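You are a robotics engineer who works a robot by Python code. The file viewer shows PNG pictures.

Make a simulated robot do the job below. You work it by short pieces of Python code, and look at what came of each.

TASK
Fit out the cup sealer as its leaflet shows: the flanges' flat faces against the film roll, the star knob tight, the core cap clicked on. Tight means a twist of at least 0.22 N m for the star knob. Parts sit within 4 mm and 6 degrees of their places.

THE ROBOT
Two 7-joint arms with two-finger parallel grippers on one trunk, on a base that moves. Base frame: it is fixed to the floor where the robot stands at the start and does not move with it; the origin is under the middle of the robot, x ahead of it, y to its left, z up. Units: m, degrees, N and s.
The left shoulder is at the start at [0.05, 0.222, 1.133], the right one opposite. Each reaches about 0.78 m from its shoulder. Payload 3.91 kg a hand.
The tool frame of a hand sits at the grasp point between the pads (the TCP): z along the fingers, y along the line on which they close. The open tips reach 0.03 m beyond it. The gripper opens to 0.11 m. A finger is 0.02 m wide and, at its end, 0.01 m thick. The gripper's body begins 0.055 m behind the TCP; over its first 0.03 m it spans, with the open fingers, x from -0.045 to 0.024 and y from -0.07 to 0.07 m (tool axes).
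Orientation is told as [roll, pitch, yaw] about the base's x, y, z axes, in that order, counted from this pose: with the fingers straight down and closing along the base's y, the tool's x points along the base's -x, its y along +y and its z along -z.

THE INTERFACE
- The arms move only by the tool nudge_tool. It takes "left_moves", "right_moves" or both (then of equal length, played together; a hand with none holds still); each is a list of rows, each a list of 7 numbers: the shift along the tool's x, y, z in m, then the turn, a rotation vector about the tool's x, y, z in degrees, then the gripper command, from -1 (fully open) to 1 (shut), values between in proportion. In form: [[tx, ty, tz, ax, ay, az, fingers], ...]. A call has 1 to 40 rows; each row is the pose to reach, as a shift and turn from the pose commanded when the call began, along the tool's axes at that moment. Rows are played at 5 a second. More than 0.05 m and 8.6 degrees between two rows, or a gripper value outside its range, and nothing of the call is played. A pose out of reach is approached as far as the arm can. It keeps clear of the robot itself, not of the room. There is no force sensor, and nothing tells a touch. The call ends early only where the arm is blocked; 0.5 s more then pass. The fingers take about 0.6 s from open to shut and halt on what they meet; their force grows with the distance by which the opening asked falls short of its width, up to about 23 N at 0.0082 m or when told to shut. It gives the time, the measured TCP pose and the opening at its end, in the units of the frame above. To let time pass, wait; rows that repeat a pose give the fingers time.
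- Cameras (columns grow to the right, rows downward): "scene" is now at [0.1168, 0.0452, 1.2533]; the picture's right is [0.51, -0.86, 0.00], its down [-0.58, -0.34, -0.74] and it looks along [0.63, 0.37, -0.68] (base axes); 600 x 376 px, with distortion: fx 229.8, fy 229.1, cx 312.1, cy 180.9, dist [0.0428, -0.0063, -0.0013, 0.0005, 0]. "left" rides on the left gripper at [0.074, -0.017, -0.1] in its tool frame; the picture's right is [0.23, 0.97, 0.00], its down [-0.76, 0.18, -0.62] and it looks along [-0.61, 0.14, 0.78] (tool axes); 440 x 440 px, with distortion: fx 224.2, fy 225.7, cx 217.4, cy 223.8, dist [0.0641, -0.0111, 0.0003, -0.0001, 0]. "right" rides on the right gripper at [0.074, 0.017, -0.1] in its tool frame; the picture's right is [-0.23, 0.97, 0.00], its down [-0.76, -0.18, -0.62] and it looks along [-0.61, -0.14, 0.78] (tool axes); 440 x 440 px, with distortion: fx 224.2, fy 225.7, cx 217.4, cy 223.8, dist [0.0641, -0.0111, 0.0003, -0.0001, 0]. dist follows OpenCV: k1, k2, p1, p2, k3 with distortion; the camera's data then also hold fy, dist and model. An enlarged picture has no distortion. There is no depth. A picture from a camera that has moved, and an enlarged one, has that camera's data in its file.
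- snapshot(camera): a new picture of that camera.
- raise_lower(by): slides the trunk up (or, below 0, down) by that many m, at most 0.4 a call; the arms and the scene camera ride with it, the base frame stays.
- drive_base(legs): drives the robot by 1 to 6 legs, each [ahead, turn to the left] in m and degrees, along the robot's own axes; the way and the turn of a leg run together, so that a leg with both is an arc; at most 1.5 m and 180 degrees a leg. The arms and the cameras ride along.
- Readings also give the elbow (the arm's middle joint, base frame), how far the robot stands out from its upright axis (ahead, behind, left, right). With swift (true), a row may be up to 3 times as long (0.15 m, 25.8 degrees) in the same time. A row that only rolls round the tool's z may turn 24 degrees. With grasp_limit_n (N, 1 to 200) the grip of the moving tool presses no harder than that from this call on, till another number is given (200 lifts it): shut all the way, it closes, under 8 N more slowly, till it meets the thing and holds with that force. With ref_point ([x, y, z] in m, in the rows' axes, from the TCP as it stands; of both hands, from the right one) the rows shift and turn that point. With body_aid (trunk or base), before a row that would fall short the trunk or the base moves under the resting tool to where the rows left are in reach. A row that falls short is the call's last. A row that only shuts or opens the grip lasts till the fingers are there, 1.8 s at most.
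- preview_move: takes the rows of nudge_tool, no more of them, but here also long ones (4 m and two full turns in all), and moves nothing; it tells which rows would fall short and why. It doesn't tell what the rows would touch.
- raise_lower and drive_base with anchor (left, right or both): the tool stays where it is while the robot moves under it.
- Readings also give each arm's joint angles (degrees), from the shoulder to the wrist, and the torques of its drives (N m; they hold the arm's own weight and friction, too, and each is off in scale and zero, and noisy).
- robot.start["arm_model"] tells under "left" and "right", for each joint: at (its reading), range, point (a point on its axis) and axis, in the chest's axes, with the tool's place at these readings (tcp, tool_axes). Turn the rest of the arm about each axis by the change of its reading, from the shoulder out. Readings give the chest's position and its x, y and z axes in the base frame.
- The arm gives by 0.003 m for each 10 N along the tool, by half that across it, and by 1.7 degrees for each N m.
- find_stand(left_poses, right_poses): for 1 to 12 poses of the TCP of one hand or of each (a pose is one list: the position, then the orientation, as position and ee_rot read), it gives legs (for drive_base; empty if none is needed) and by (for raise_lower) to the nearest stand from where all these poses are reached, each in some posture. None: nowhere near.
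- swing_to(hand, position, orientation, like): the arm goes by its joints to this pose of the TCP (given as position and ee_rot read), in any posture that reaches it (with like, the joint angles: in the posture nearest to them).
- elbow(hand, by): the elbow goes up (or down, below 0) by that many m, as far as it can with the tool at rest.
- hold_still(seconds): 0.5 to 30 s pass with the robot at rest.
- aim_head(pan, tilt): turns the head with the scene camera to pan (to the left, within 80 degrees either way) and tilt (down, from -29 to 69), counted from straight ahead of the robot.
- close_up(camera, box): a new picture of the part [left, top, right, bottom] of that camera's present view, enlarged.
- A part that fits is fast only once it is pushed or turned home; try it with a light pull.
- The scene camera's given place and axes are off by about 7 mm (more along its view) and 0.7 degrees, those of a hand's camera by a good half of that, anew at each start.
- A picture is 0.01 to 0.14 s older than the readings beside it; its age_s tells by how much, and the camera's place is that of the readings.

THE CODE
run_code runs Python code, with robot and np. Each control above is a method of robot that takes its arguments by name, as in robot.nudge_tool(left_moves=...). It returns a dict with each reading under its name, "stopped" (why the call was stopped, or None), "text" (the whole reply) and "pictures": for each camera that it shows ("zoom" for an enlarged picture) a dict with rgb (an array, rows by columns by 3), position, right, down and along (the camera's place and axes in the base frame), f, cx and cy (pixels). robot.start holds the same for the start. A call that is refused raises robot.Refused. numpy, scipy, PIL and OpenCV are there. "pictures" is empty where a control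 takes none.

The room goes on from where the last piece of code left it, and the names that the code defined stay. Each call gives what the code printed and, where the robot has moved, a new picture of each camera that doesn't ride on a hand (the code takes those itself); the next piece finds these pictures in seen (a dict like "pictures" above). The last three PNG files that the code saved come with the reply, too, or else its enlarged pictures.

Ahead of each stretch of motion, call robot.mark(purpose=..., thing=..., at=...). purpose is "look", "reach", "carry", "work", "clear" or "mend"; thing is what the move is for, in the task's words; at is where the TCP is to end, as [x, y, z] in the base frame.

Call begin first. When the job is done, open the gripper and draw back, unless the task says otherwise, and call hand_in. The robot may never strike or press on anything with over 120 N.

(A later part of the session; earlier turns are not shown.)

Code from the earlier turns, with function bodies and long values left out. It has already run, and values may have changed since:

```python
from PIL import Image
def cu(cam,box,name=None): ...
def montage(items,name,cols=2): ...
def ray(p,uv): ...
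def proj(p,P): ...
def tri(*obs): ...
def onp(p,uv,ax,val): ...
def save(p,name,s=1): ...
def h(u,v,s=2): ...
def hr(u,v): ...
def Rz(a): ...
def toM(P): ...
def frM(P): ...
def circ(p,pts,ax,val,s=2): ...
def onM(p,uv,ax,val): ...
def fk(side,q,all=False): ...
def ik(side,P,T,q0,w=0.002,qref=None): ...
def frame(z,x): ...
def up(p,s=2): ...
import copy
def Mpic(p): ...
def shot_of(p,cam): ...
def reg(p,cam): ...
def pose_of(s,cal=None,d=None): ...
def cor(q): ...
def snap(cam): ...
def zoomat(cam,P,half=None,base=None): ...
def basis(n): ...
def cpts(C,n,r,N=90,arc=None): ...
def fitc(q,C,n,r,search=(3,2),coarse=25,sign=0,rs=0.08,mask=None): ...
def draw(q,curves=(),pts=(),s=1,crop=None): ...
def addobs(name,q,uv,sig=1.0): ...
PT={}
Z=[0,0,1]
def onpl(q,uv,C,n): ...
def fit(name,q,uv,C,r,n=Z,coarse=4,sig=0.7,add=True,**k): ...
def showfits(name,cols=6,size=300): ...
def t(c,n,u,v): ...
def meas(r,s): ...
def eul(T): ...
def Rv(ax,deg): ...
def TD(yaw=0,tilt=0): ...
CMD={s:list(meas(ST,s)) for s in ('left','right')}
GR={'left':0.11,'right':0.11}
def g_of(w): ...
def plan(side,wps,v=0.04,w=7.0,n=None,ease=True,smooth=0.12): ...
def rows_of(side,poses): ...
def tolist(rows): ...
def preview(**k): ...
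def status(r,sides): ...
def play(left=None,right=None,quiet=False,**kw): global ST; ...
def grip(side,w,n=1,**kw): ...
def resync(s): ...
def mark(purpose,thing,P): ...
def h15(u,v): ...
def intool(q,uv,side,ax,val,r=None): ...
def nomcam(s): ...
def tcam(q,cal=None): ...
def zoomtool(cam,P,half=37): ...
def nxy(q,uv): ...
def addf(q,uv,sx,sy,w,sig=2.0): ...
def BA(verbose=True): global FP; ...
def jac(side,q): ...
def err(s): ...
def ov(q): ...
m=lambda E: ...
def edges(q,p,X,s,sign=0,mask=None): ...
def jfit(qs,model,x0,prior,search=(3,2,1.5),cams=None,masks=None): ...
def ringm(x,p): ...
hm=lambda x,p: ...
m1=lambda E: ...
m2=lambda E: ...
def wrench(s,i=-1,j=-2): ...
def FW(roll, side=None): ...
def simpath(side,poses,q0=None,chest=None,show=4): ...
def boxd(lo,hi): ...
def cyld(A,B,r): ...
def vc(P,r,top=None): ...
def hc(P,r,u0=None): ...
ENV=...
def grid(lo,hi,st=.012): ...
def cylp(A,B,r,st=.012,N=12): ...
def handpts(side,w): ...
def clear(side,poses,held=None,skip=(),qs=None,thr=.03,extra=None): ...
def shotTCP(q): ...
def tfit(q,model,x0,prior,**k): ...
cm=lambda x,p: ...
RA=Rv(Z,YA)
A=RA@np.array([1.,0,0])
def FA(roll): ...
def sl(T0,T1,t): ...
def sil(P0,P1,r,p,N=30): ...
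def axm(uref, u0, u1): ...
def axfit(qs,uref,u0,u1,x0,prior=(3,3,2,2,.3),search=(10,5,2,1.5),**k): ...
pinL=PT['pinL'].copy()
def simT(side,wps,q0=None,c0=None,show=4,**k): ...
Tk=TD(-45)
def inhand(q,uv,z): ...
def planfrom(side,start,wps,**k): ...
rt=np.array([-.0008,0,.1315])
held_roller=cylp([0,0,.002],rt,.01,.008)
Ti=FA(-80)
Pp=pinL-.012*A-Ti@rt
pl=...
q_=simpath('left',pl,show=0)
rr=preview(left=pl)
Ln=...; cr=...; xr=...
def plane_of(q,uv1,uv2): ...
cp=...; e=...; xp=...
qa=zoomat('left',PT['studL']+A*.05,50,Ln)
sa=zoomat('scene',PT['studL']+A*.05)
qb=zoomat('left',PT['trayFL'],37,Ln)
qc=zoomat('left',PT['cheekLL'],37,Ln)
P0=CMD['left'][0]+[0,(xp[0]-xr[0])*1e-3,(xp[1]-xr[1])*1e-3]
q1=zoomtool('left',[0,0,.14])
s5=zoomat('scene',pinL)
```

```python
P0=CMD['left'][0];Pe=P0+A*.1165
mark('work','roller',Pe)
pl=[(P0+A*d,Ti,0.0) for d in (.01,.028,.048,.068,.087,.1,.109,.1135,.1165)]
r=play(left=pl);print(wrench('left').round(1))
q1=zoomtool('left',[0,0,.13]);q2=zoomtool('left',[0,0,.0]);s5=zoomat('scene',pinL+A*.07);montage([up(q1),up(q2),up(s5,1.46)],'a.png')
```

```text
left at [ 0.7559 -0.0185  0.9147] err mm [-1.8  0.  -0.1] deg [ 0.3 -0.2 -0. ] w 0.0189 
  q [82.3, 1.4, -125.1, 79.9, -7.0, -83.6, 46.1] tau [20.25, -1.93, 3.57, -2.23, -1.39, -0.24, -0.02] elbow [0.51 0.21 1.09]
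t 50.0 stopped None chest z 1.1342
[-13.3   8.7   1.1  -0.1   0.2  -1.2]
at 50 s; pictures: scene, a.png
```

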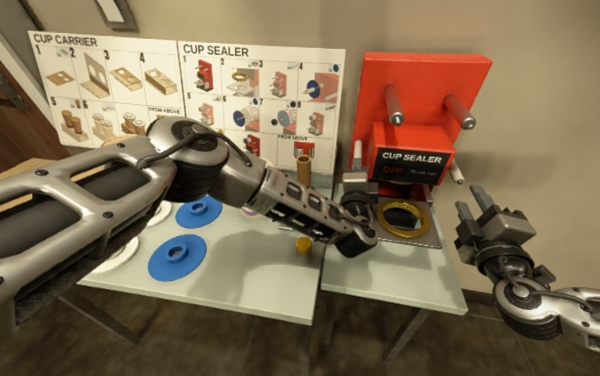

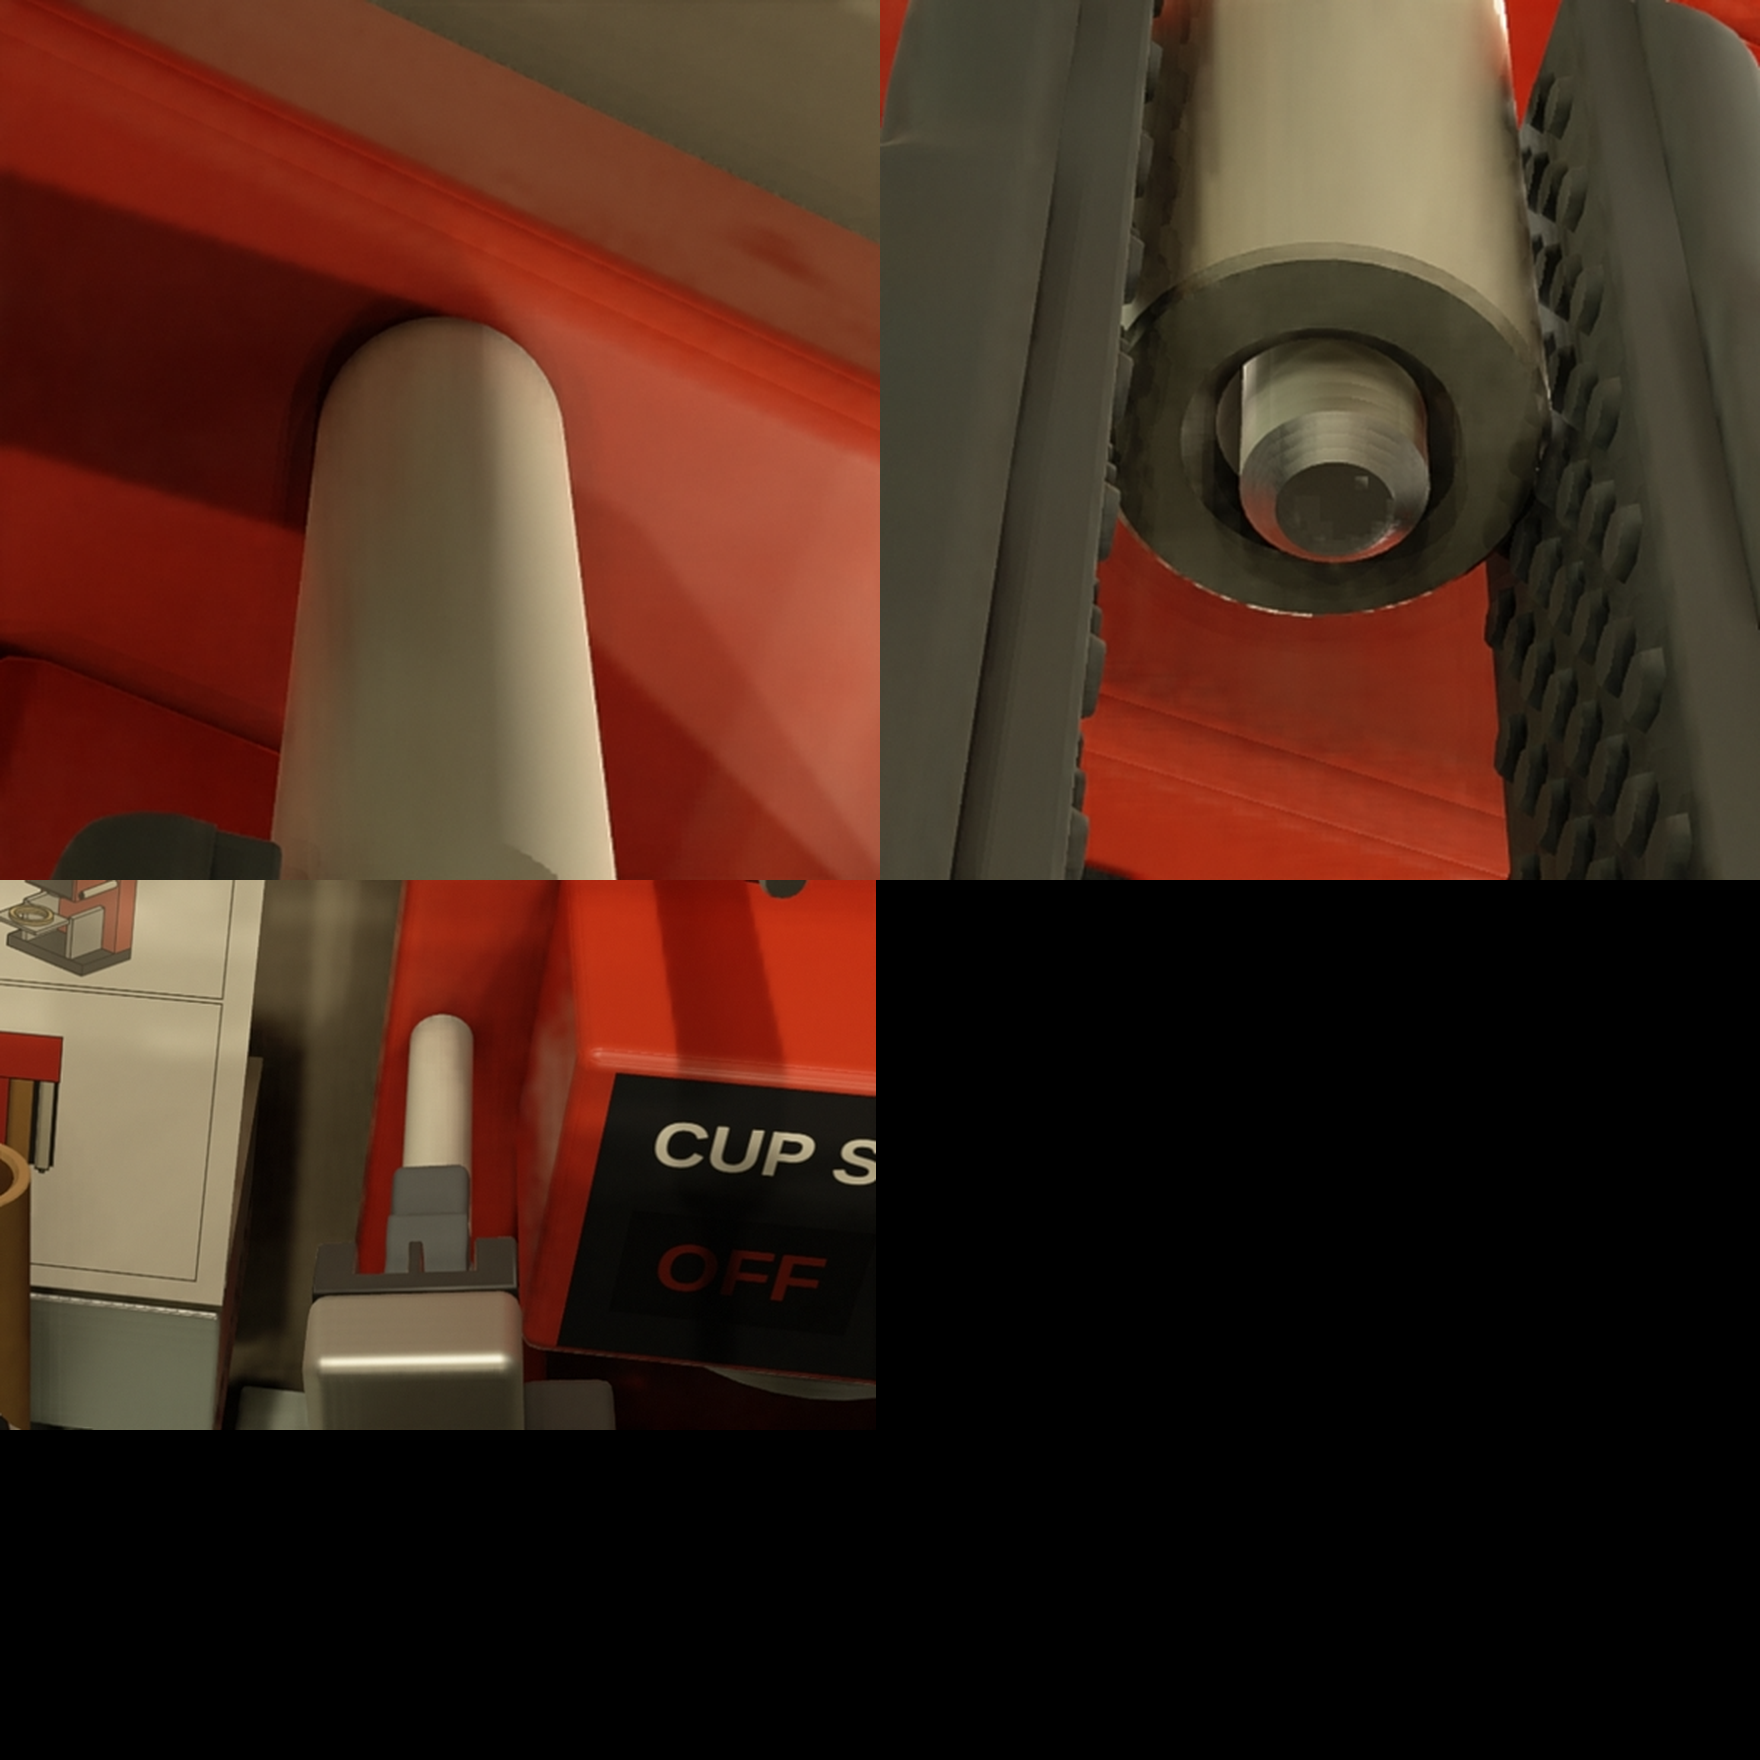

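```python
ENV['pinL']=hc(pinL,.01);ENV['plate']=boxd([.888,-.263,.7],[.96,-.003,1.134])
SL=np.array([.7035,-.0723,1.0659]);ENV['spL']=hc(SL,.0125,.726);ENV['studL']=hc(SL,.005)
P0,Ti=CMD['left'];fA=PT['discA'].copy();Tk=TD(20)
Pa=fA+[0,0,.0315+.035]
pl=[(P0-A*.0015,Ti,.038),(P0-A*.0015,Ti,.038),(P0-A*.015,Ti,.038),(P0-A*.042,Ti,.038)]
pl+=planfrom('left',pl[-1],[(P0-A*.08+[0,0,.005],Ti,.04),([.62,.04,.96],sl(Ti,Tk,.3),.05),([.56,.19,.96],sl(Ti,Tk,.7),.06),(Pa+[0,-.01,.03],Tk,.062),(Pa,Tk,.062)],v=.045,w=7.5)
plL=pl;qL=simpath('left',pl,show=3);clear('left',pl,qs=qL);preview(left=pl)
H=np.array([.565,.075,1.0]);phi=50
def TH_(phi): return Rv(Z,phi)@FW(90)
Th=TH_(phi)
p2,q2_=simT('left',[(fA+[0,0,.1],Tk),(H+[0,0,.033],Tk)],qL[-1],c0=(fA+[0,0,.0315],Tk),show=4)
p3,q3_=simT('right',[([.58,-.15,.96],sl(CMD['right'][1],Th,.5)),(H-.11*Th[:,2],Th),(H-.058*Th[:,2],Th)],show=3);clear('right',p3,qs=q3_)
for gam in (45,35):
    Tq=RA@TD(90,gam);Pq=SL-A*.0275-.058*Tq[:,2]
    held=np.r_[cylp([0,-.0015,.058],[0,.0015,.058],.056,N=24),cylp([0,0,.058],[0,-.0175,.058],.021)]
    p4,q4_=simT('right',[([.58,0,1.05],sl(Th,Tq,.4)),(Pq-A*.02,Tq),(Pq,Tq),(Pq+A*.085,Tq)],q3_[-1],c0=p3[-1][:2],show=3)
    c0=copy.deepcopy(CMD['right']);CMD['right']=list(p3[-1][:2]);clear('right',p4,held,qs=q4_);CMD['right']=c0
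```

```text
0 [ 0.756 -0.019  0.915] [  83.    2. -125.   80.   -7.  -83.   46.] 0.0 0.0 [0.51 0.21 1.08]
3 [ 0.716 -0.019  0.915] [  83.    3. -125.   89.   -7.  -92.   46.] 0.0 0.0 [0.51 0.21 1.08]
6 [0.66  0.001 0.933] [  82.    6. -118.  104.    0. -105.   46.] 0.0 0.0 [0.51 0.23 1.09]
9 [0.626 0.039 0.954] [  85.   11. -108.  114.   19. -114.   57.] 0.0 0.0 [0.51 0.25 1.1 ]
12 [0.597 0.096 0.96 ] [  89.   22. -102.  123.   39. -114.   71.] 0.0 0.0 [0.5  0.31 1.12]
15 [0.572 0.163 0.959] [  86.   39.  -91.  129.   54. -110.   76.] 0.0 0.0 [0.46 0.38 1.12]
18 [0.551 0.238 0.94 ] [ 82.  59. -84. 129.  67. -99.  73.] 0.0 0.0 [0.39 0.46 1.11]
21 [0.536 0.318 0.901] [ 76.  75. -83. 120.  80. -86.  62.] 0.0 0.0 [0.31 0.5  1.11]
23 [0.533 0.341 0.871] [ 73.  77. -85. 115.  81. -81.  58.] 0.0 0.0 [0.3  0.5  1.11]
clearance mm: [(7, 'fing', 'pinL', 2), (10, 'body', 'ring', 0), (14, 'fing', 'box', 0), (16, 'body', 'tray', 3), (18, 'cam', 'peg1', 2), (23, 'fing', 'hubA', 23)]
every row is in reach
0 [0.533 0.341 0.857] [ 71.  77. -86. 115.  80. -79.  58.] 0.0 0.0 [0.3  0.5  1.11]
4 [0.544 0.248 0.95 ] [ 82.  64. -80. 120.  89. -94.  76.] 0.0 0.0 [0.37 0.47 1.12]
8 [0.56  0.112 1.015] [  91.   37.  -78.  111.   96. -102.   95.] 0.0 0.0 [0.47 0.38 1.14]
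10 [0.565 0.075 1.033] [  94.   29.  -77.  106.   97. -103.   98.] 0.0 0.0 [0.49 0.34 1.16]
0 [ 0.667 -0.231  0.923] [  76.   57. -120.  118.  -42.  -72.   43.] 0.0 0.0 [ 0.39 -0.47  1.08]
3 [ 0.589 -0.156  0.956] [  79.   61. -125.  134.  -53.  -65.   35.] 0.0 0.0 [ 0.37 -0.48  1.09]
6 [ 0.528 -0.064  0.984] [  81.   52. -126.  142.  -51.  -61.   25.] 0.0 0.0 [ 0.41 -0.45  1.09]
9 [0.519 0.02  1.   ] [  84.   36. -120.  138.  -40.  -60.   20.] 0.0 0.0 [ 0.47 -0.39  1.1 ]
10 [0.528 0.031 1.   ] [  84.   33. -119.  136.  -38.  -60.   21.] 0.0 0.0 [ 0.47 -0.38  1.1 ]
clearance mm: [(22, 'body', 'tray', 0)]
0 [0.533 0.027 1.005] [  86.   35. -118.  137.  -33.  -58.   22.] 0.0 0.0 [ 0.47 -0.38  1.11]
3 [0.563 0.009 1.034] [ 103.   40. -115.  136.   -0.  -41.   28.] 0.0 0.0 [ 0.45 -0.41  1.18]
6 [ 0.593 -0.02   1.06 ] [ 129.   39. -130.  127.   32.  -14.   29.] 0.0 0.0 [ 0.41 -0.4   1.28]
9 [ 0.623 -0.063  1.082] [ 144.   32. -146.  112.    3.   22.   80.] 0.0 0.0 [ 0.38 -0.38  1.33]
12 [ 0.662 -0.102  1.101] [ 138.   29. -146.   89.    2.   51.   93.] 0.0 0.0 [ 0.41 -0.37  1.32]
15 [ 0.747 -0.113  1.107] [ 122.   18. -143.   53.    5.   73.   94.] 0.0 0.0 [ 0.47 -0.31  1.27]
16 [ 0.761 -0.113  1.107] [ 119.   16. -143.   45.    6.   76.   94.] 0.0 0.0 [ 0.48 -0.3   1.26]
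clearance mm: [(-9, 'held', 'spL', 16), (-3, 'held', 'studL', 14), (13, 'fing', 'spL', 14), (16, 'fing', 'studL', 13), (23, 'held', 'box', 16)]
0 [0.533 0.028 1.005] [  86.   34. -118.  137.  -33.  -58.   21.] 0.0 0.0 [ 0.47 -0.38  1.11]
3 [0.561 0.011 1.032] [ 103.   38. -115.  137.    1.  -45.   25.] 0.0 0.0 [ 0.46 -0.4   1.18]
6 [ 0.589 -0.014  1.057] [ 127.   37. -125.  129.   39.  -23.   21.] 0.0 0.0 [ 0.42 -0.4   1.27]
9 [ 0.617 -0.051  1.081] [ 125.   43. -116.  115.  111.  -33.  -38.] 0.0 0.0 [ 0.41 -0.42  1.26]
12 [ 0.647 -0.088  1.103] [ 120.   41. -109.   95.  133.  -58.  -50.] 0.0 0.0 [ 0.43 -0.41  1.25]
15 [ 0.72  -0.105  1.113] [ 113.   28. -107.   62.  141.  -77.  -60.] 0.0 0.0 [ 0.47 -0.35  1.24]
17 [ 0.761 -0.105  1.113] [ 109.   18. -106.   42.  142.  -84.  -68.] 0.0 0.0 [ 0.49 -0.3   1.23]
clearance mm: [(-9, 'held', 'spL', 17), (-5, 'held', 'studL', 14), (14, 'fing', 'spL', 15), (17, 'fing', 'studL', 13), (23, 'held', 'box', 17)]
at 50 s; pictures: scene
```

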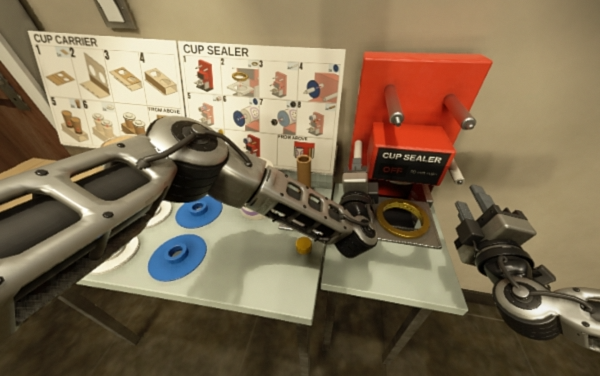

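```python
mark('clear','roller',plL[3][0]);
mark('reach','flange',Pa)
r=play(left=plL)
Ln=snap('left');q1=zoomat('left',fA,110,Ln)
f1=fit('discA',q1,None,fA,.0563,coarse=12,rs=.01,sig=1.5);f2=fit('hubA',q1,None,PT['hubA'],.0134,coarse=8,rs=.01,sig=1.5)
print(f1['C'],f2['C']);showfits('a.png',size=440);save(Ln,'b.png',2)
```

```text
left at [0.5329 0.3412 0.8723] err mm [-0.   0.4  1.1] deg [-0.1 -0.3 -0. ] w 0.0614 
  q [83.5, 77.6, -97.4, 115.4, 82.7, -78.0, 58.6] tau [10.74, 0.68, 3.62, 1.19, 0.1, -0.06, 0.07] elbow [0.3  0.5  1.13]
t 55.1 stopped None chest z 1.1346
[0.5336 0.3415 0.8047] [0.5331 0.3412 0.8207]
at 55 s; pictures: scene, a.png, b.png
```

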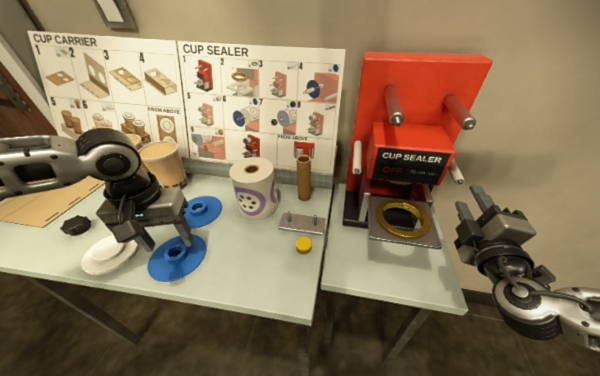

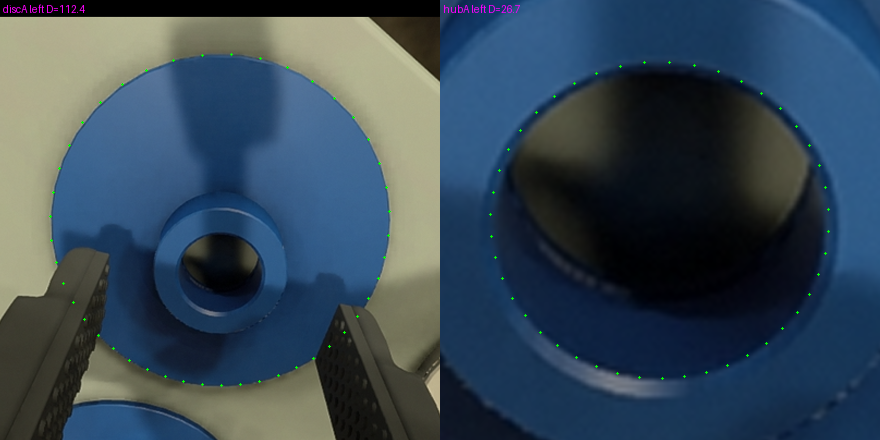

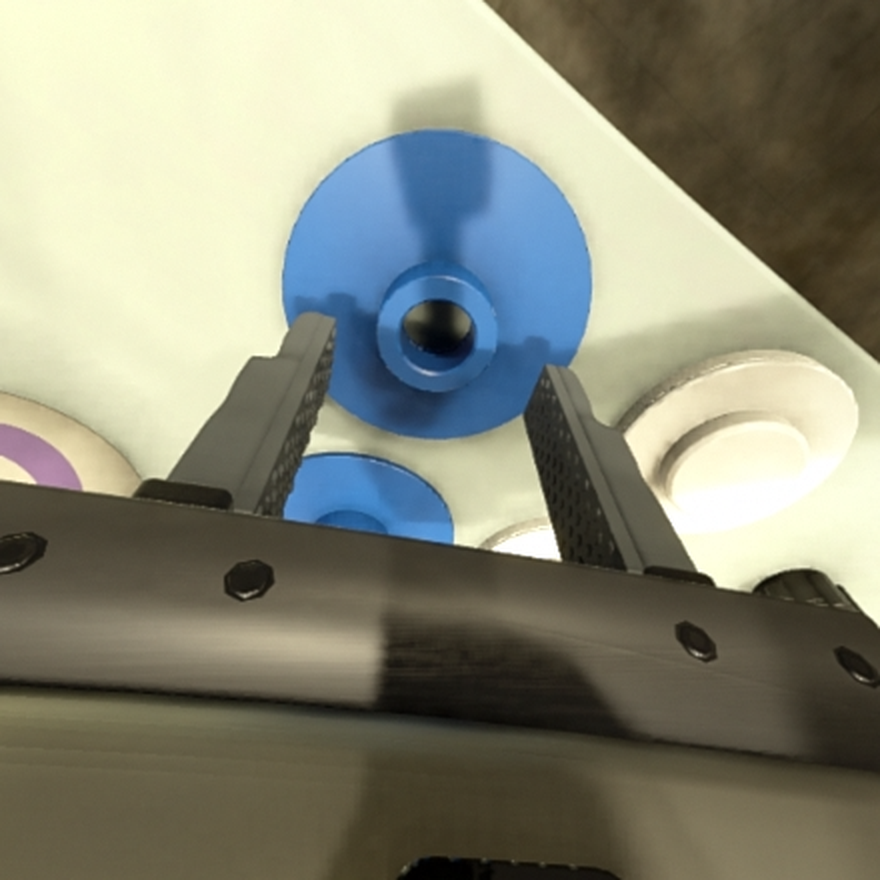

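```python
Pe,Te=shotTCP(q1);ct=Te.T@((f1['C']+[f2['C'][0],f2['C'][1],f1['C'][2]])/2-Pe);print(ct)
Pg=CMD['left'][0]+Tk@(ct-[0,0,.031])
mark('reach','flange',Pg)
r=play(left=plan('left',[(Pg,Tk,.056)],v=.02))
q1=zoomtool('left',[0,0,.03],125)
def flm(x,p):
    n=np.array([np.radians(x[3]),np.radians(x[4]),1]);n/=np.linalg.norm(n);C=x[:3]*1e-3
    return [cpts(C,n,.0562),cpts(C-n*.016,n,.0134)]
x,e=tfit(q1,flm,[0,0,31,0,0],[5,5,5,1,1],search=(8,4,2,1.5));print(x,e)
Image.fromarray(draw(q1,[proj(tcam(q1),c) for c in flm(x,0)],s=2)).save('a.png')
if np.linalg.norm(err('left'))<.004 and e<.6 and abs(x[0])<3 and abs(x[1])<4:
    r=grip('left',0.0)
```

```text
[0.0001 0.     0.0682]
left at [0.5327 0.3396 0.8344] err mm [-0.  -1.3  0.3] deg [-0.2  0.  -0.1] w 0.0557 
  q [83.5, 75.3, -104.5, 113.0, 80.1, -71.6, 59.3] tau [10.54, 0.24, 3.52, 1.07, 0.06, 0.0, 0.03] elbow [0.31 0.5  1.12]
t 56.3 stopped None chest z 1.134
[-0.1719  1.2477 30.7276 -0.3803 -0.5107] 0.3519560361225842
left at [0.5327 0.3396 0.8344] err mm [-0.  -1.3  0.3] deg [-0.1  0.1 -0.1] w 0.041 
  q [83.5, 75.3, -104.5, 113.0, 80.1, -71.6, 59.4] tau [10.92, -0.13, 3.58, 1.27, 0.02, -0.12, 0.06] elbow [0.31 0.5  1.12]
t 56.9 stopped None chest z 1.1339
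at 57 s; pictures: scene, a.png
```

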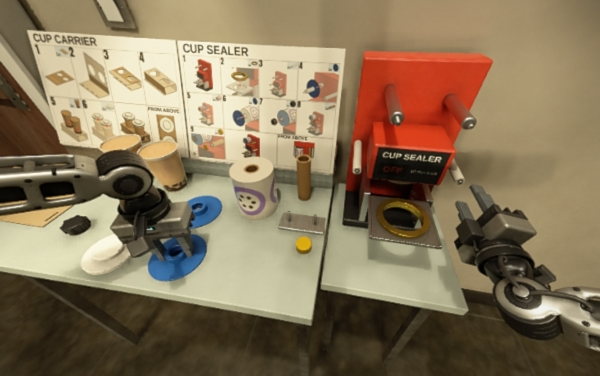

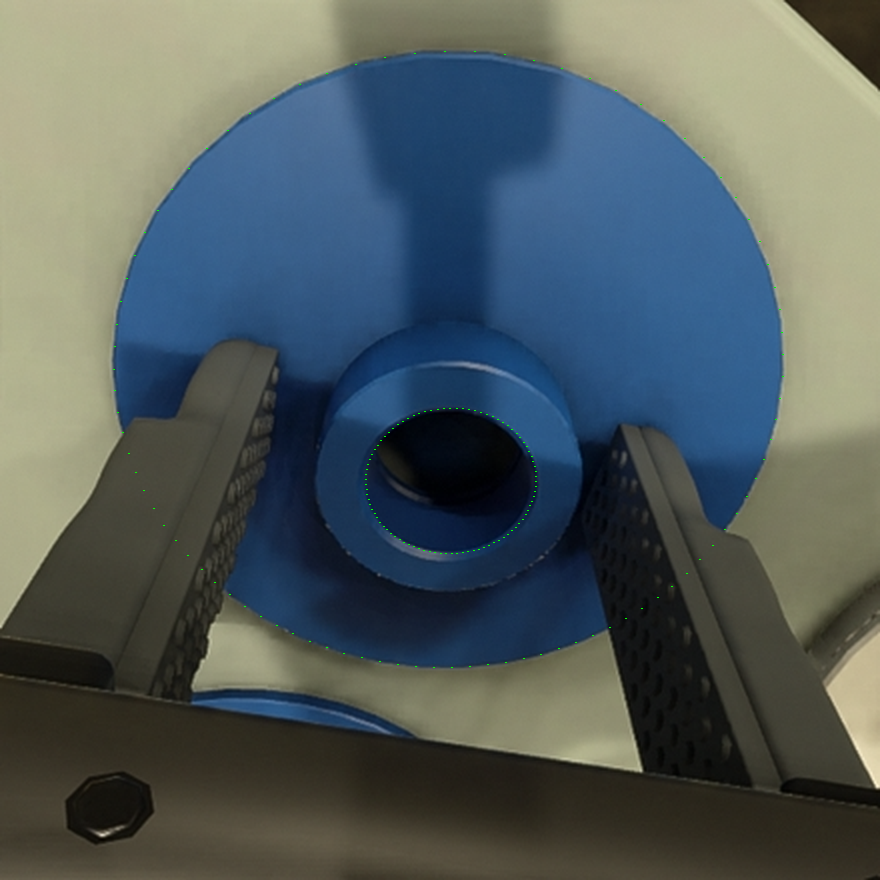

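```python
del ENV['flA'],ENV['hubA']
heldF=np.r_[cylp([0,0,.0307],[0,0,.0337],.056,N=24),cylp([0,0,.0147],[0,0,.03],.021)]
PH=H+[0,0,.0322];P0=CMD['left'][0]
plL=plan('left',[(P0+[0,0,.06],Tk),([.545,.21,.97],Tk),(PH,Tk)],v=.035,n=13)
Pr=H-.101*Th[:,2]
plR=plan('right',[([.585,-.17,.96],sl(CMD['right'][1],Th,.45),.034),(Pr-.015*Th[:,2],Th,.03),(Pr,Th,.03)],n=13)
clear('left',plL,heldF,qs=simpath('left',plL,show=0));clear('right',plR,qs=simpath('right',plR,show=6))
def mutual(plL,plR,heldL=None,heldR=None):
    from scipy.spatial import cKDTree
    best={}
    for i,((P,T,w),(P2,T2,w2)) in enumerate(zip(plL,plR)):
        a=handpts('left',w);b=handpts('right',w2)
        if heldL is not None:a['held']=heldL
        if heldR is not None:b['held']=heldR
        for k,X in a.items():
            tr=cKDTree(P+X@T.T)
            for k2,Y in b.items():
                d=tr.query(P2+Y@T2.T)[0].min()
                if d<best.get((k,k2),(.04,))[0]:best[k,k2]=(d,i)
    print('mutual',sorted([(round(d*1e3),k,i) for k,(d,i) in best.items()]))
mutual([(P,T,.041) for P,T,w in plL]+[(PH,Tk,.041)],plR+[(H-.058*Th[:,2],Th,.03)],heldF)
rr=preview(left=plL,right=plR)
if 'every row' in rr['text']:
    mark('carry','flange',PH);r=play(left=plL,right=plR)
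    Rn=snap('right');q1=zoomtool('left',[0,0,.03],125);q2=zoomat('right',H,70,Rn);s5=zoomat('scene',H,70)
    montage([up(Rn),up(q2),up(q1),up(s5,1.46)],'a.png')
```

```text
clearance mm: [(7, 'held', 'table', 0), (11, 'fing', 'table', 0), (17, 'held', 'flB', 0)]
0 [ 0.67  -0.236  0.922] [  76.   56. -121.  117.  -42.  -72.   43.] 0.0 0.0 [ 0.39 -0.47  1.08]
6 [ 0.556 -0.123  0.972] [  81.   60. -127.  139.  -55.  -62.   31.] 0.0 0.0 [ 0.38 -0.48  1.1 ]
9 [ 0.513 -0.051  0.99 ] [  81.   50. -126.  143.  -52.  -60.   24.] 3.0 0.6 [ 0.42 -0.45  1.09]
10 [ 0.502 -0.028  0.996] [  80.   47. -123.  143.  -50.  -59.   21.] 4.6 0.9 [ 0.43 -0.43  1.09]
11 [ 0.495 -0.01   1.   ] [  80.   44. -121.  143.  -47.  -58.   19.] 4.4 0.8 [ 0.44 -0.42  1.08]
12 [ 0.5   -0.002  1.   ] [  81.   42. -121.  143.  -44.  -59.   18.] 0.0 0.0 [ 0.45 -0.41  1.09]
clearance mm: [(21, 'body', 'tray', 0)]
mutual [(7, ('held', 'fing'), 13), (9, ('fing', 'fing'), 13)]
every row is in reach
left at [0.5652 0.0736 1.0332] err mm [ 0.2 -1.4  1. ] deg [-0.1  0.1 -0.1] w 0.041 
  q [102.8, 30.2, -87.9, 105.8, 103.0, -95.1, 96.3] tau [16.5, -0.13, 3.99, -1.39, -0.02, 0.07, 0.0] elbow [0.48 0.35 1.19]
right at [ 0.4996 -0.0009  0.9981] err mm [-0.5  1.5 -1.9] deg [ 0.2 -0.1 -0.2] w 0.0312 
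  q [79.4, 42.2, -119.7, 143.1, -44.2, -59.1, 16.9] tau [8.86, 0.4, 5.18, 3.29, -0.73, -0.23, -0.12] elbow [ 0.44 -0.42  1.08]
t 59.9 stopped None chest z 1.1335
at 60 s; pictures: scene, a.png
```

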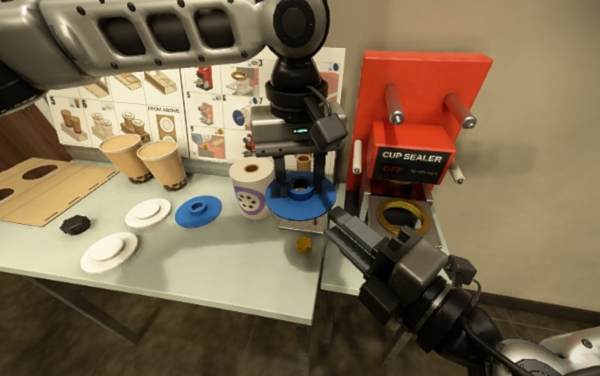

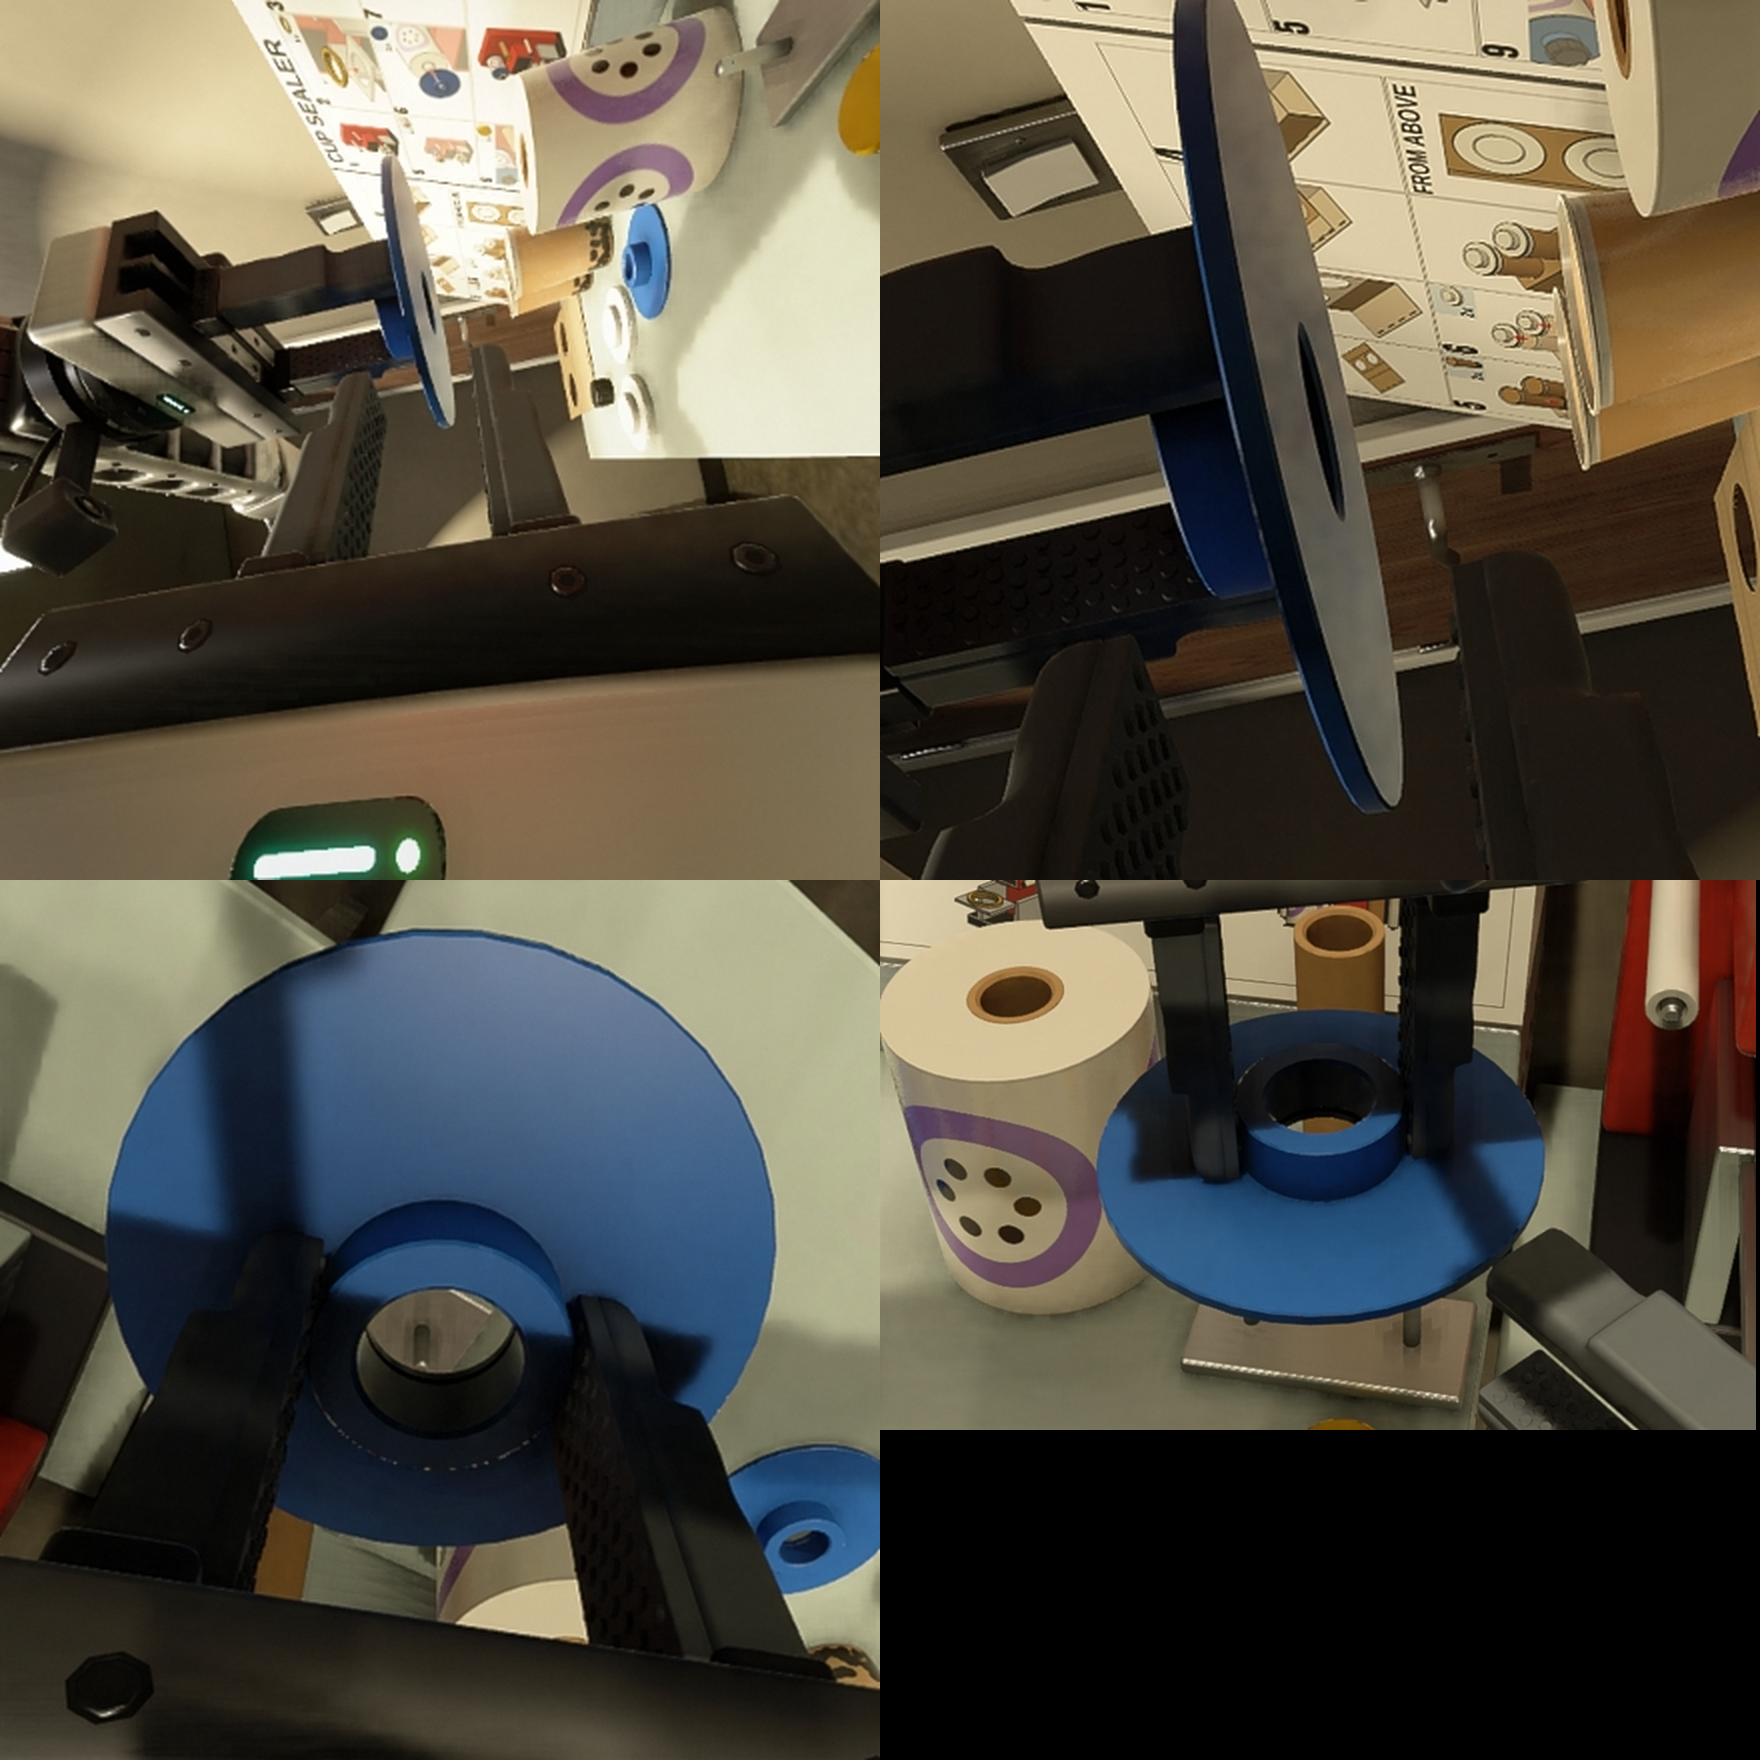

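```python
q3=zoomat('right',H,90,Rn)
def flR(x,p):
    n=np.array([np.radians(x[3]),1,np.radians(x[4])]);n/=np.linalg.norm(n);C=x[:3]*1e-3
    return [cpts(C,n,.056,180),cpts(C,n,.0135,40)]
best=None
for y0 in (-2,-.5,1,2.5):
    x,e=tfit(q3,flR,[0,y0,101,0,0],[4,4,4,1,1],search=(4,2,1.5));print(x,e)
    if best is None or e<best[1]:best=(x,e)
x=best[0]
xl,e=tfit(q1,flm,[0,0,31,0,0],[5,5,5,1,1],search=(8,4,2,1.5));print('in left',xl,e)
Image.fromarray(draw(q3,[proj(tcam(q3),c) for c in flR(x,0)],s=3)).save('a.png')
```

```text
[ 0.0051 -1.6714 97.5698 -1.9828  0.9606] 0.3306574804947304
[ -0.0987   0.1815 101.7478   0.0967  -0.2467] 0.12677093276391715
[ -0.0983   0.1823 101.7452   0.097   -0.247 ] 0.12629868428044103
[ 2.8776  2.7389 98.0389 -0.911   0.2144] 0.2876070667768031
in left [-0.4649 -0.1315 30.7368  0.1155 -0.0801] 0.38528075673358364
at 60 s; pictures: a.png
```

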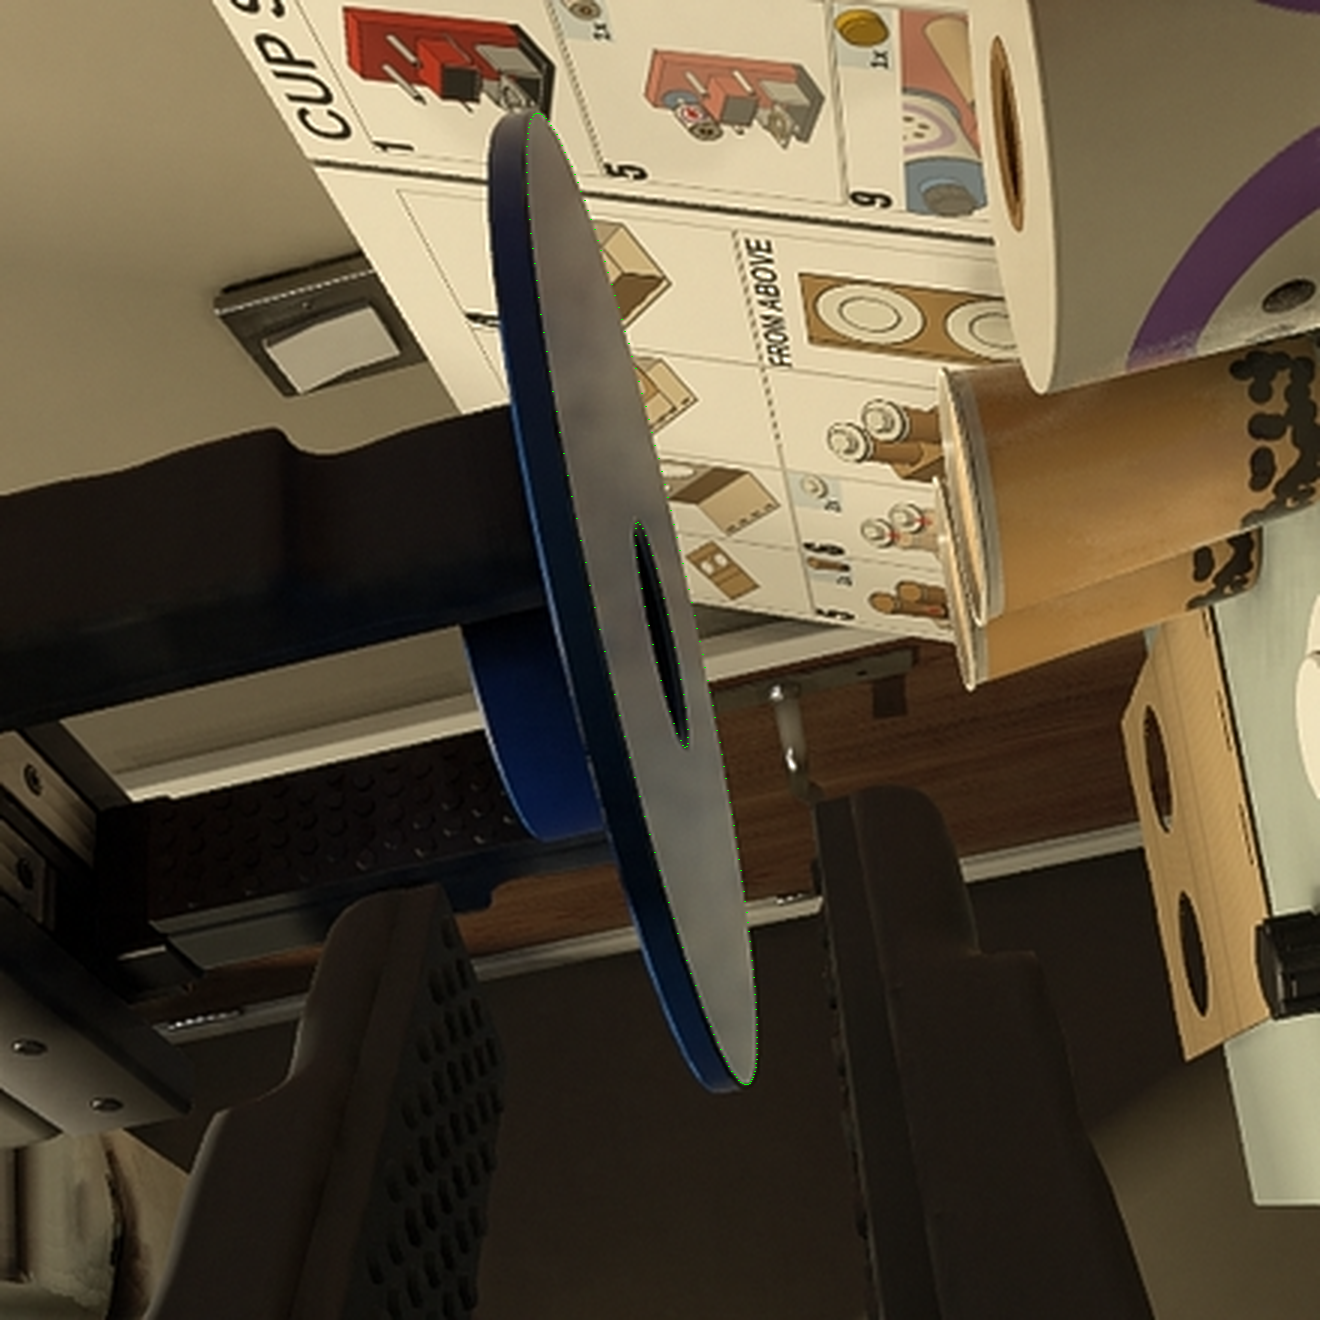

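```python
P0=CMD['right'][0];Pg=P0+Th@np.array([-.0001,-.0015,.0432])
mark('reach','flange',Pg)
r=play(right=plan('right',[(Pg,Th,.022)],v=.018))
q3=zoomtool('right',[0,0,.0585],110)
x,e=tfit(q3,flR,[0,1.7,58.5,0,0],[4,4,4,1,1],search=(4,2,1.5));print(x,e)
Image.fromarray(draw(q3,[proj(tcam(q3),c) for c in flR(x,0)],s=2)).save('a.png')
if e<.3 and abs(x[1]-1.7)<1.6:
    r=grip('right',0.0);status(r,['left'])
```

```text
right at [0.5288 0.031  1.0001] err mm [ 1.   0.2 -1.4] deg [ 0.2 -0.2  0.3] w 0.0218 
  q [80.5, 35.0, -116.0, 135.6, -39.2, -57.7, 18.5] tau [9.51, 0.29, 6.07, 3.15, -0.65, -0.27, -0.19] elbow [ 0.47 -0.38  1.09]
t 61.2 stopped None chest z 1.134
[-0.134   2.0538 58.0599  0.1386 -0.3906] 0.12498968059269007
right at [0.5288 0.031  1.    ] err mm [ 1.   0.2 -1.5] deg [ 0.2 -0.1  0.3] w 0.0035 
  q [80.5, 35.0, -116.0, 135.7, -39.0, -57.6, 18.4] tau [10.02, -0.32, 5.63, 2.69, -0.66, -0.25, -0.08] elbow [ 0.47 -0.38  1.09]
t 61.7 stopped None chest z 1.134
left at [0.5635 0.0748 1.0318] err mm [-1.5 -0.2 -0.4] deg [-0.1 -0.  -0.1] w 0.041 
  q [102.5, 30.3, -88.1, 106.1, 102.7, -94.8, 96.4] tau [17.7, -1.0, 3.94, -1.29, 0.14, -0.02, 0.08] elbow [0.48 0.35 1.19]
t 61.7 stopped None chest z 1.134
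at 62 s; pictures: scene, a.png
```

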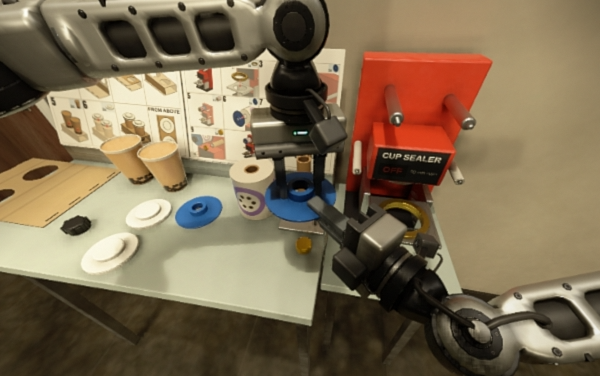

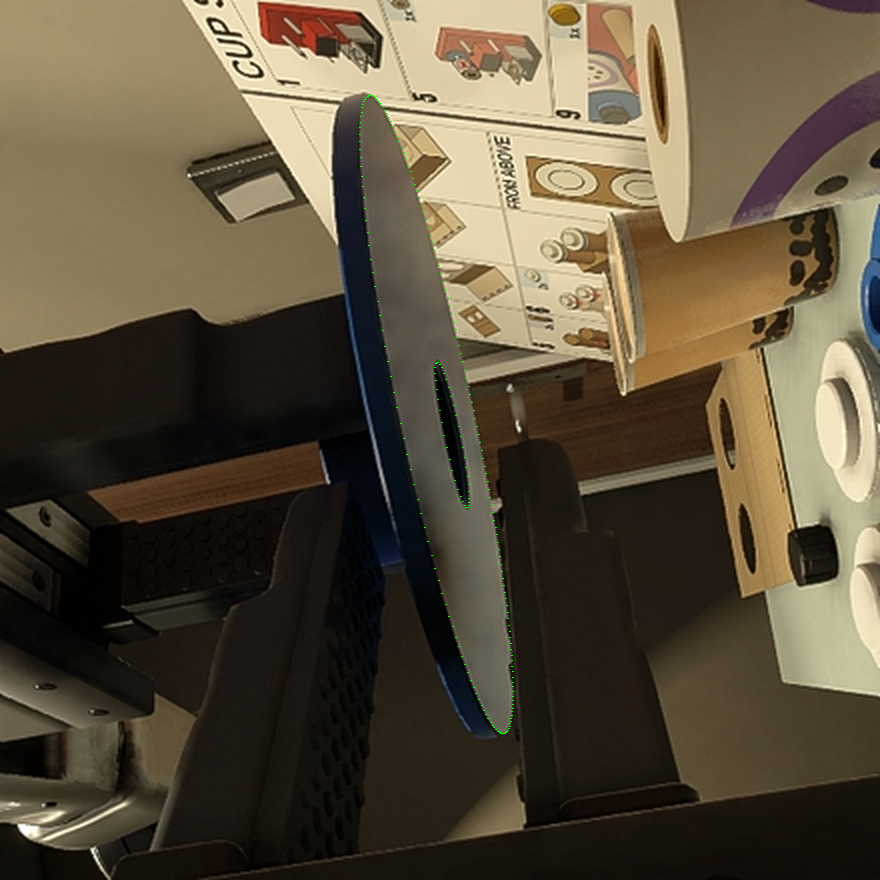

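```python
roll=PT['roll'].copy();TkR=TD(-90);P0=CMD['left'][0]
Pa=roll+[0,0,.055]
plL=[(P0,Tk,.05),(P0,Tk,.05),(P0+[0,0,.012],Tk,.05),(P0+[0,.003,.035],Tk,.05)]
plL+=planfrom('left',plL[-1],[([.60,.17,1.07],sl(Tk,TkR,.35),.09),(Pa+[-.01,0,.04],sl(Tk,TkR,.9),.11),(Pa,TkR,.11)],v=.04,w=7.5)
gam=35;Tq=RA@TD(90,gam);ft=np.array([-.0001,0,.0581]);Pq=SL-A*.0275-Tq@ft
heldR=np.r_[cylp([0,-.0017,.058],[0,.0017,.058],.056,N=24),cylp([0,0,.058],[0,-.0175,.058],.021)]
PR=CMD['right'][0]
Tmid=frame([.55,.5,-.67],[0,-1,0]);Tmid=Tmid@Rv(Z,0)
Tmid=sl(Th,Tq,.5);Tmid=Rv(Z,-12)@Tmid
plR=[(PR,Th,0.0)]*5+plan('right',[([.56,-.005,1.03],sl(Th,Tmid,.55)),([.60,-.05,1.075],sl(Tmid,Tq,.15)),(Pq-A*.02,sl(Tmid,Tq,.85)),(Pq,Tq)],v=.035)
print(len(plL),len(plR))
qL=simpath('left',plL,show=5);clear('left',plL,qs=qL)
qR=simpath('right',plR,show=2);clear('right',plR,heldR,qs=qR)
n=max(len(plL),len(plR));pad=lambda p:p+[p[-1]]*(n-len(p))
mutual(pad(plL)[2:],pad(plR)[2:],None,heldR);preview(left=pad(plL),right=pad(plR))
Ti=FA(-90);Pp=SL-A*.129
print('roll carry');p2,q2_=simT('left',[(roll+[0,0,.04],TkR),([.65,.19,1.03],sl(TkR,Ti,.3)),([.59,.05,1.066],sl(TkR,Ti,.8)),(Pp,Ti),(Pp+A*.175,Ti)],qL[-1],c0=(roll,TkR),show=3)
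```

```text
21 20
0 [0.565 0.075 1.032] [103.  30. -88. 106. 103. -95.  96.] 0.0 0.0 [0.48 0.35 1.19]
5 [0.575 0.104 1.068] [ 105.   34.  -85.  103.  105. -100.   80.] 0.0 0.0 [0.47 0.37 1.2 ]
10 [0.613 0.175 1.063] [ 102.   42.  -84.   98.  101. -103.   31.] 0.0 0.0 [0.45 0.4  1.18]
15 [0.668 0.208 1.035] [  98.   41.  -85.   85.   95. -101.  -16.] 0.0 0.0 [0.45 0.39 1.17]
20 [0.707 0.224 0.981] [ 93.  38. -87.  74.  91. -95. -53.] 0.0 0.0 [0.47 0.38 1.15]
clearance mm: [(26, 'fing', 'roll', 20)]
0 [0.528 0.031 1.002] [  81.   35. -116.  136.  -38.  -58.   18.] 0.0 0.0 [ 0.47 -0.38  1.09]
2 [0.528 0.031 1.002] [  81.   35. -116.  136.  -38.  -58.   18.] 0.0 0.0 [ 0.47 -0.38  1.09]
4 [0.528 0.031 1.002] [  81.   35. -116.  136.  -38.  -58.   18.] 0.0 0.0 [ 0.47 -0.38  1.09]
6 [0.541 0.017 1.013] [  87.   37. -113.  139.  -22.  -58.   19.] 0.0 0.0 [ 0.47 -0.39  1.11]
8 [ 0.558 -0.002  1.029] [  96.   40. -109.  140.    1.  -54.   21.] 0.0 0.0 [ 0.46 -0.41  1.15]
10 [ 0.576 -0.023  1.048] [ 108.   44. -109.  137.   28.  -46.   19.] 0.0 0.0 [ 0.44 -0.42  1.2 ]
12 [ 0.596 -0.045  1.069] [ 119.   46. -111.  130.   61.  -38.    4.] 0.0 0.0 [ 0.41 -0.43  1.23]
14 [ 0.619 -0.069  1.088] [ 118.   47. -105.  117.   97.  -44.  -23.] 0.0 0.0 [ 0.41 -0.43  1.23]
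16 [ 0.644 -0.092  1.104] [114.  45. -99. 101. 118. -58. -40.] 0.0 0.0 [ 0.42 -0.43  1.22]
18 [ 0.669 -0.106  1.113] [111.  39. -96.  83. 129. -73. -48.] 0.0 0.0 [ 0.45 -0.4   1.22]
19 [ 0.676 -0.106  1.113] [110.  37. -96.  78. 131. -76. -50.] 0.0 0.0 [ 0.45 -0.39  1.22]
clearance mm: [(10, 'held', 'studL', 19), (29, 'fing', 'studL', 19)]
mutual [(4, ('fing', 'held'), 0), (10, ('fing', 'fing'), 0)]
every row is in reach
roll carry
0 [0.707 0.224 0.947] [ 89.  38. -88.  75.  89. -91. -53.] 0.0 0.0 [0.46 0.38 1.13]
3 [0.672 0.202 1.005] [ 94.  47. -85. 101.  81. -87. -36.] 0.0 0.0 [0.43 0.42 1.15]
6 [0.637 0.159 1.037] [ 96.  49. -85. 123.  63. -86. -16.] 0.0 0.0 [0.43 0.43 1.16]
9 [0.61  0.097 1.054] [ 95.  38. -89. 135.  39. -96.   3.] 0.0 0.0 [0.46 0.38 1.16]
12 [0.588 0.017 1.064] [  94.   17.  -99.  132.   17. -112.   15.] 0.0 0.0 [0.51 0.28 1.15]
15 [ 0.609 -0.059  1.066] [ 102.   -2. -111.  115.   15. -112.   27.] 0.0 0.0 [0.51 0.19 1.19]
18 [ 0.707 -0.072  1.066] [ 101.   -1. -114.   96.   11.  -93.   25.] 0.0 0.0 [0.51 0.19 1.18]
20 [ 0.749 -0.072  1.066] [ 100.   -2. -115.   87.   10.  -85.   24.] 0.0 0.0 [0.51 0.19 1.18]
at 62 s; pictures: scene
```

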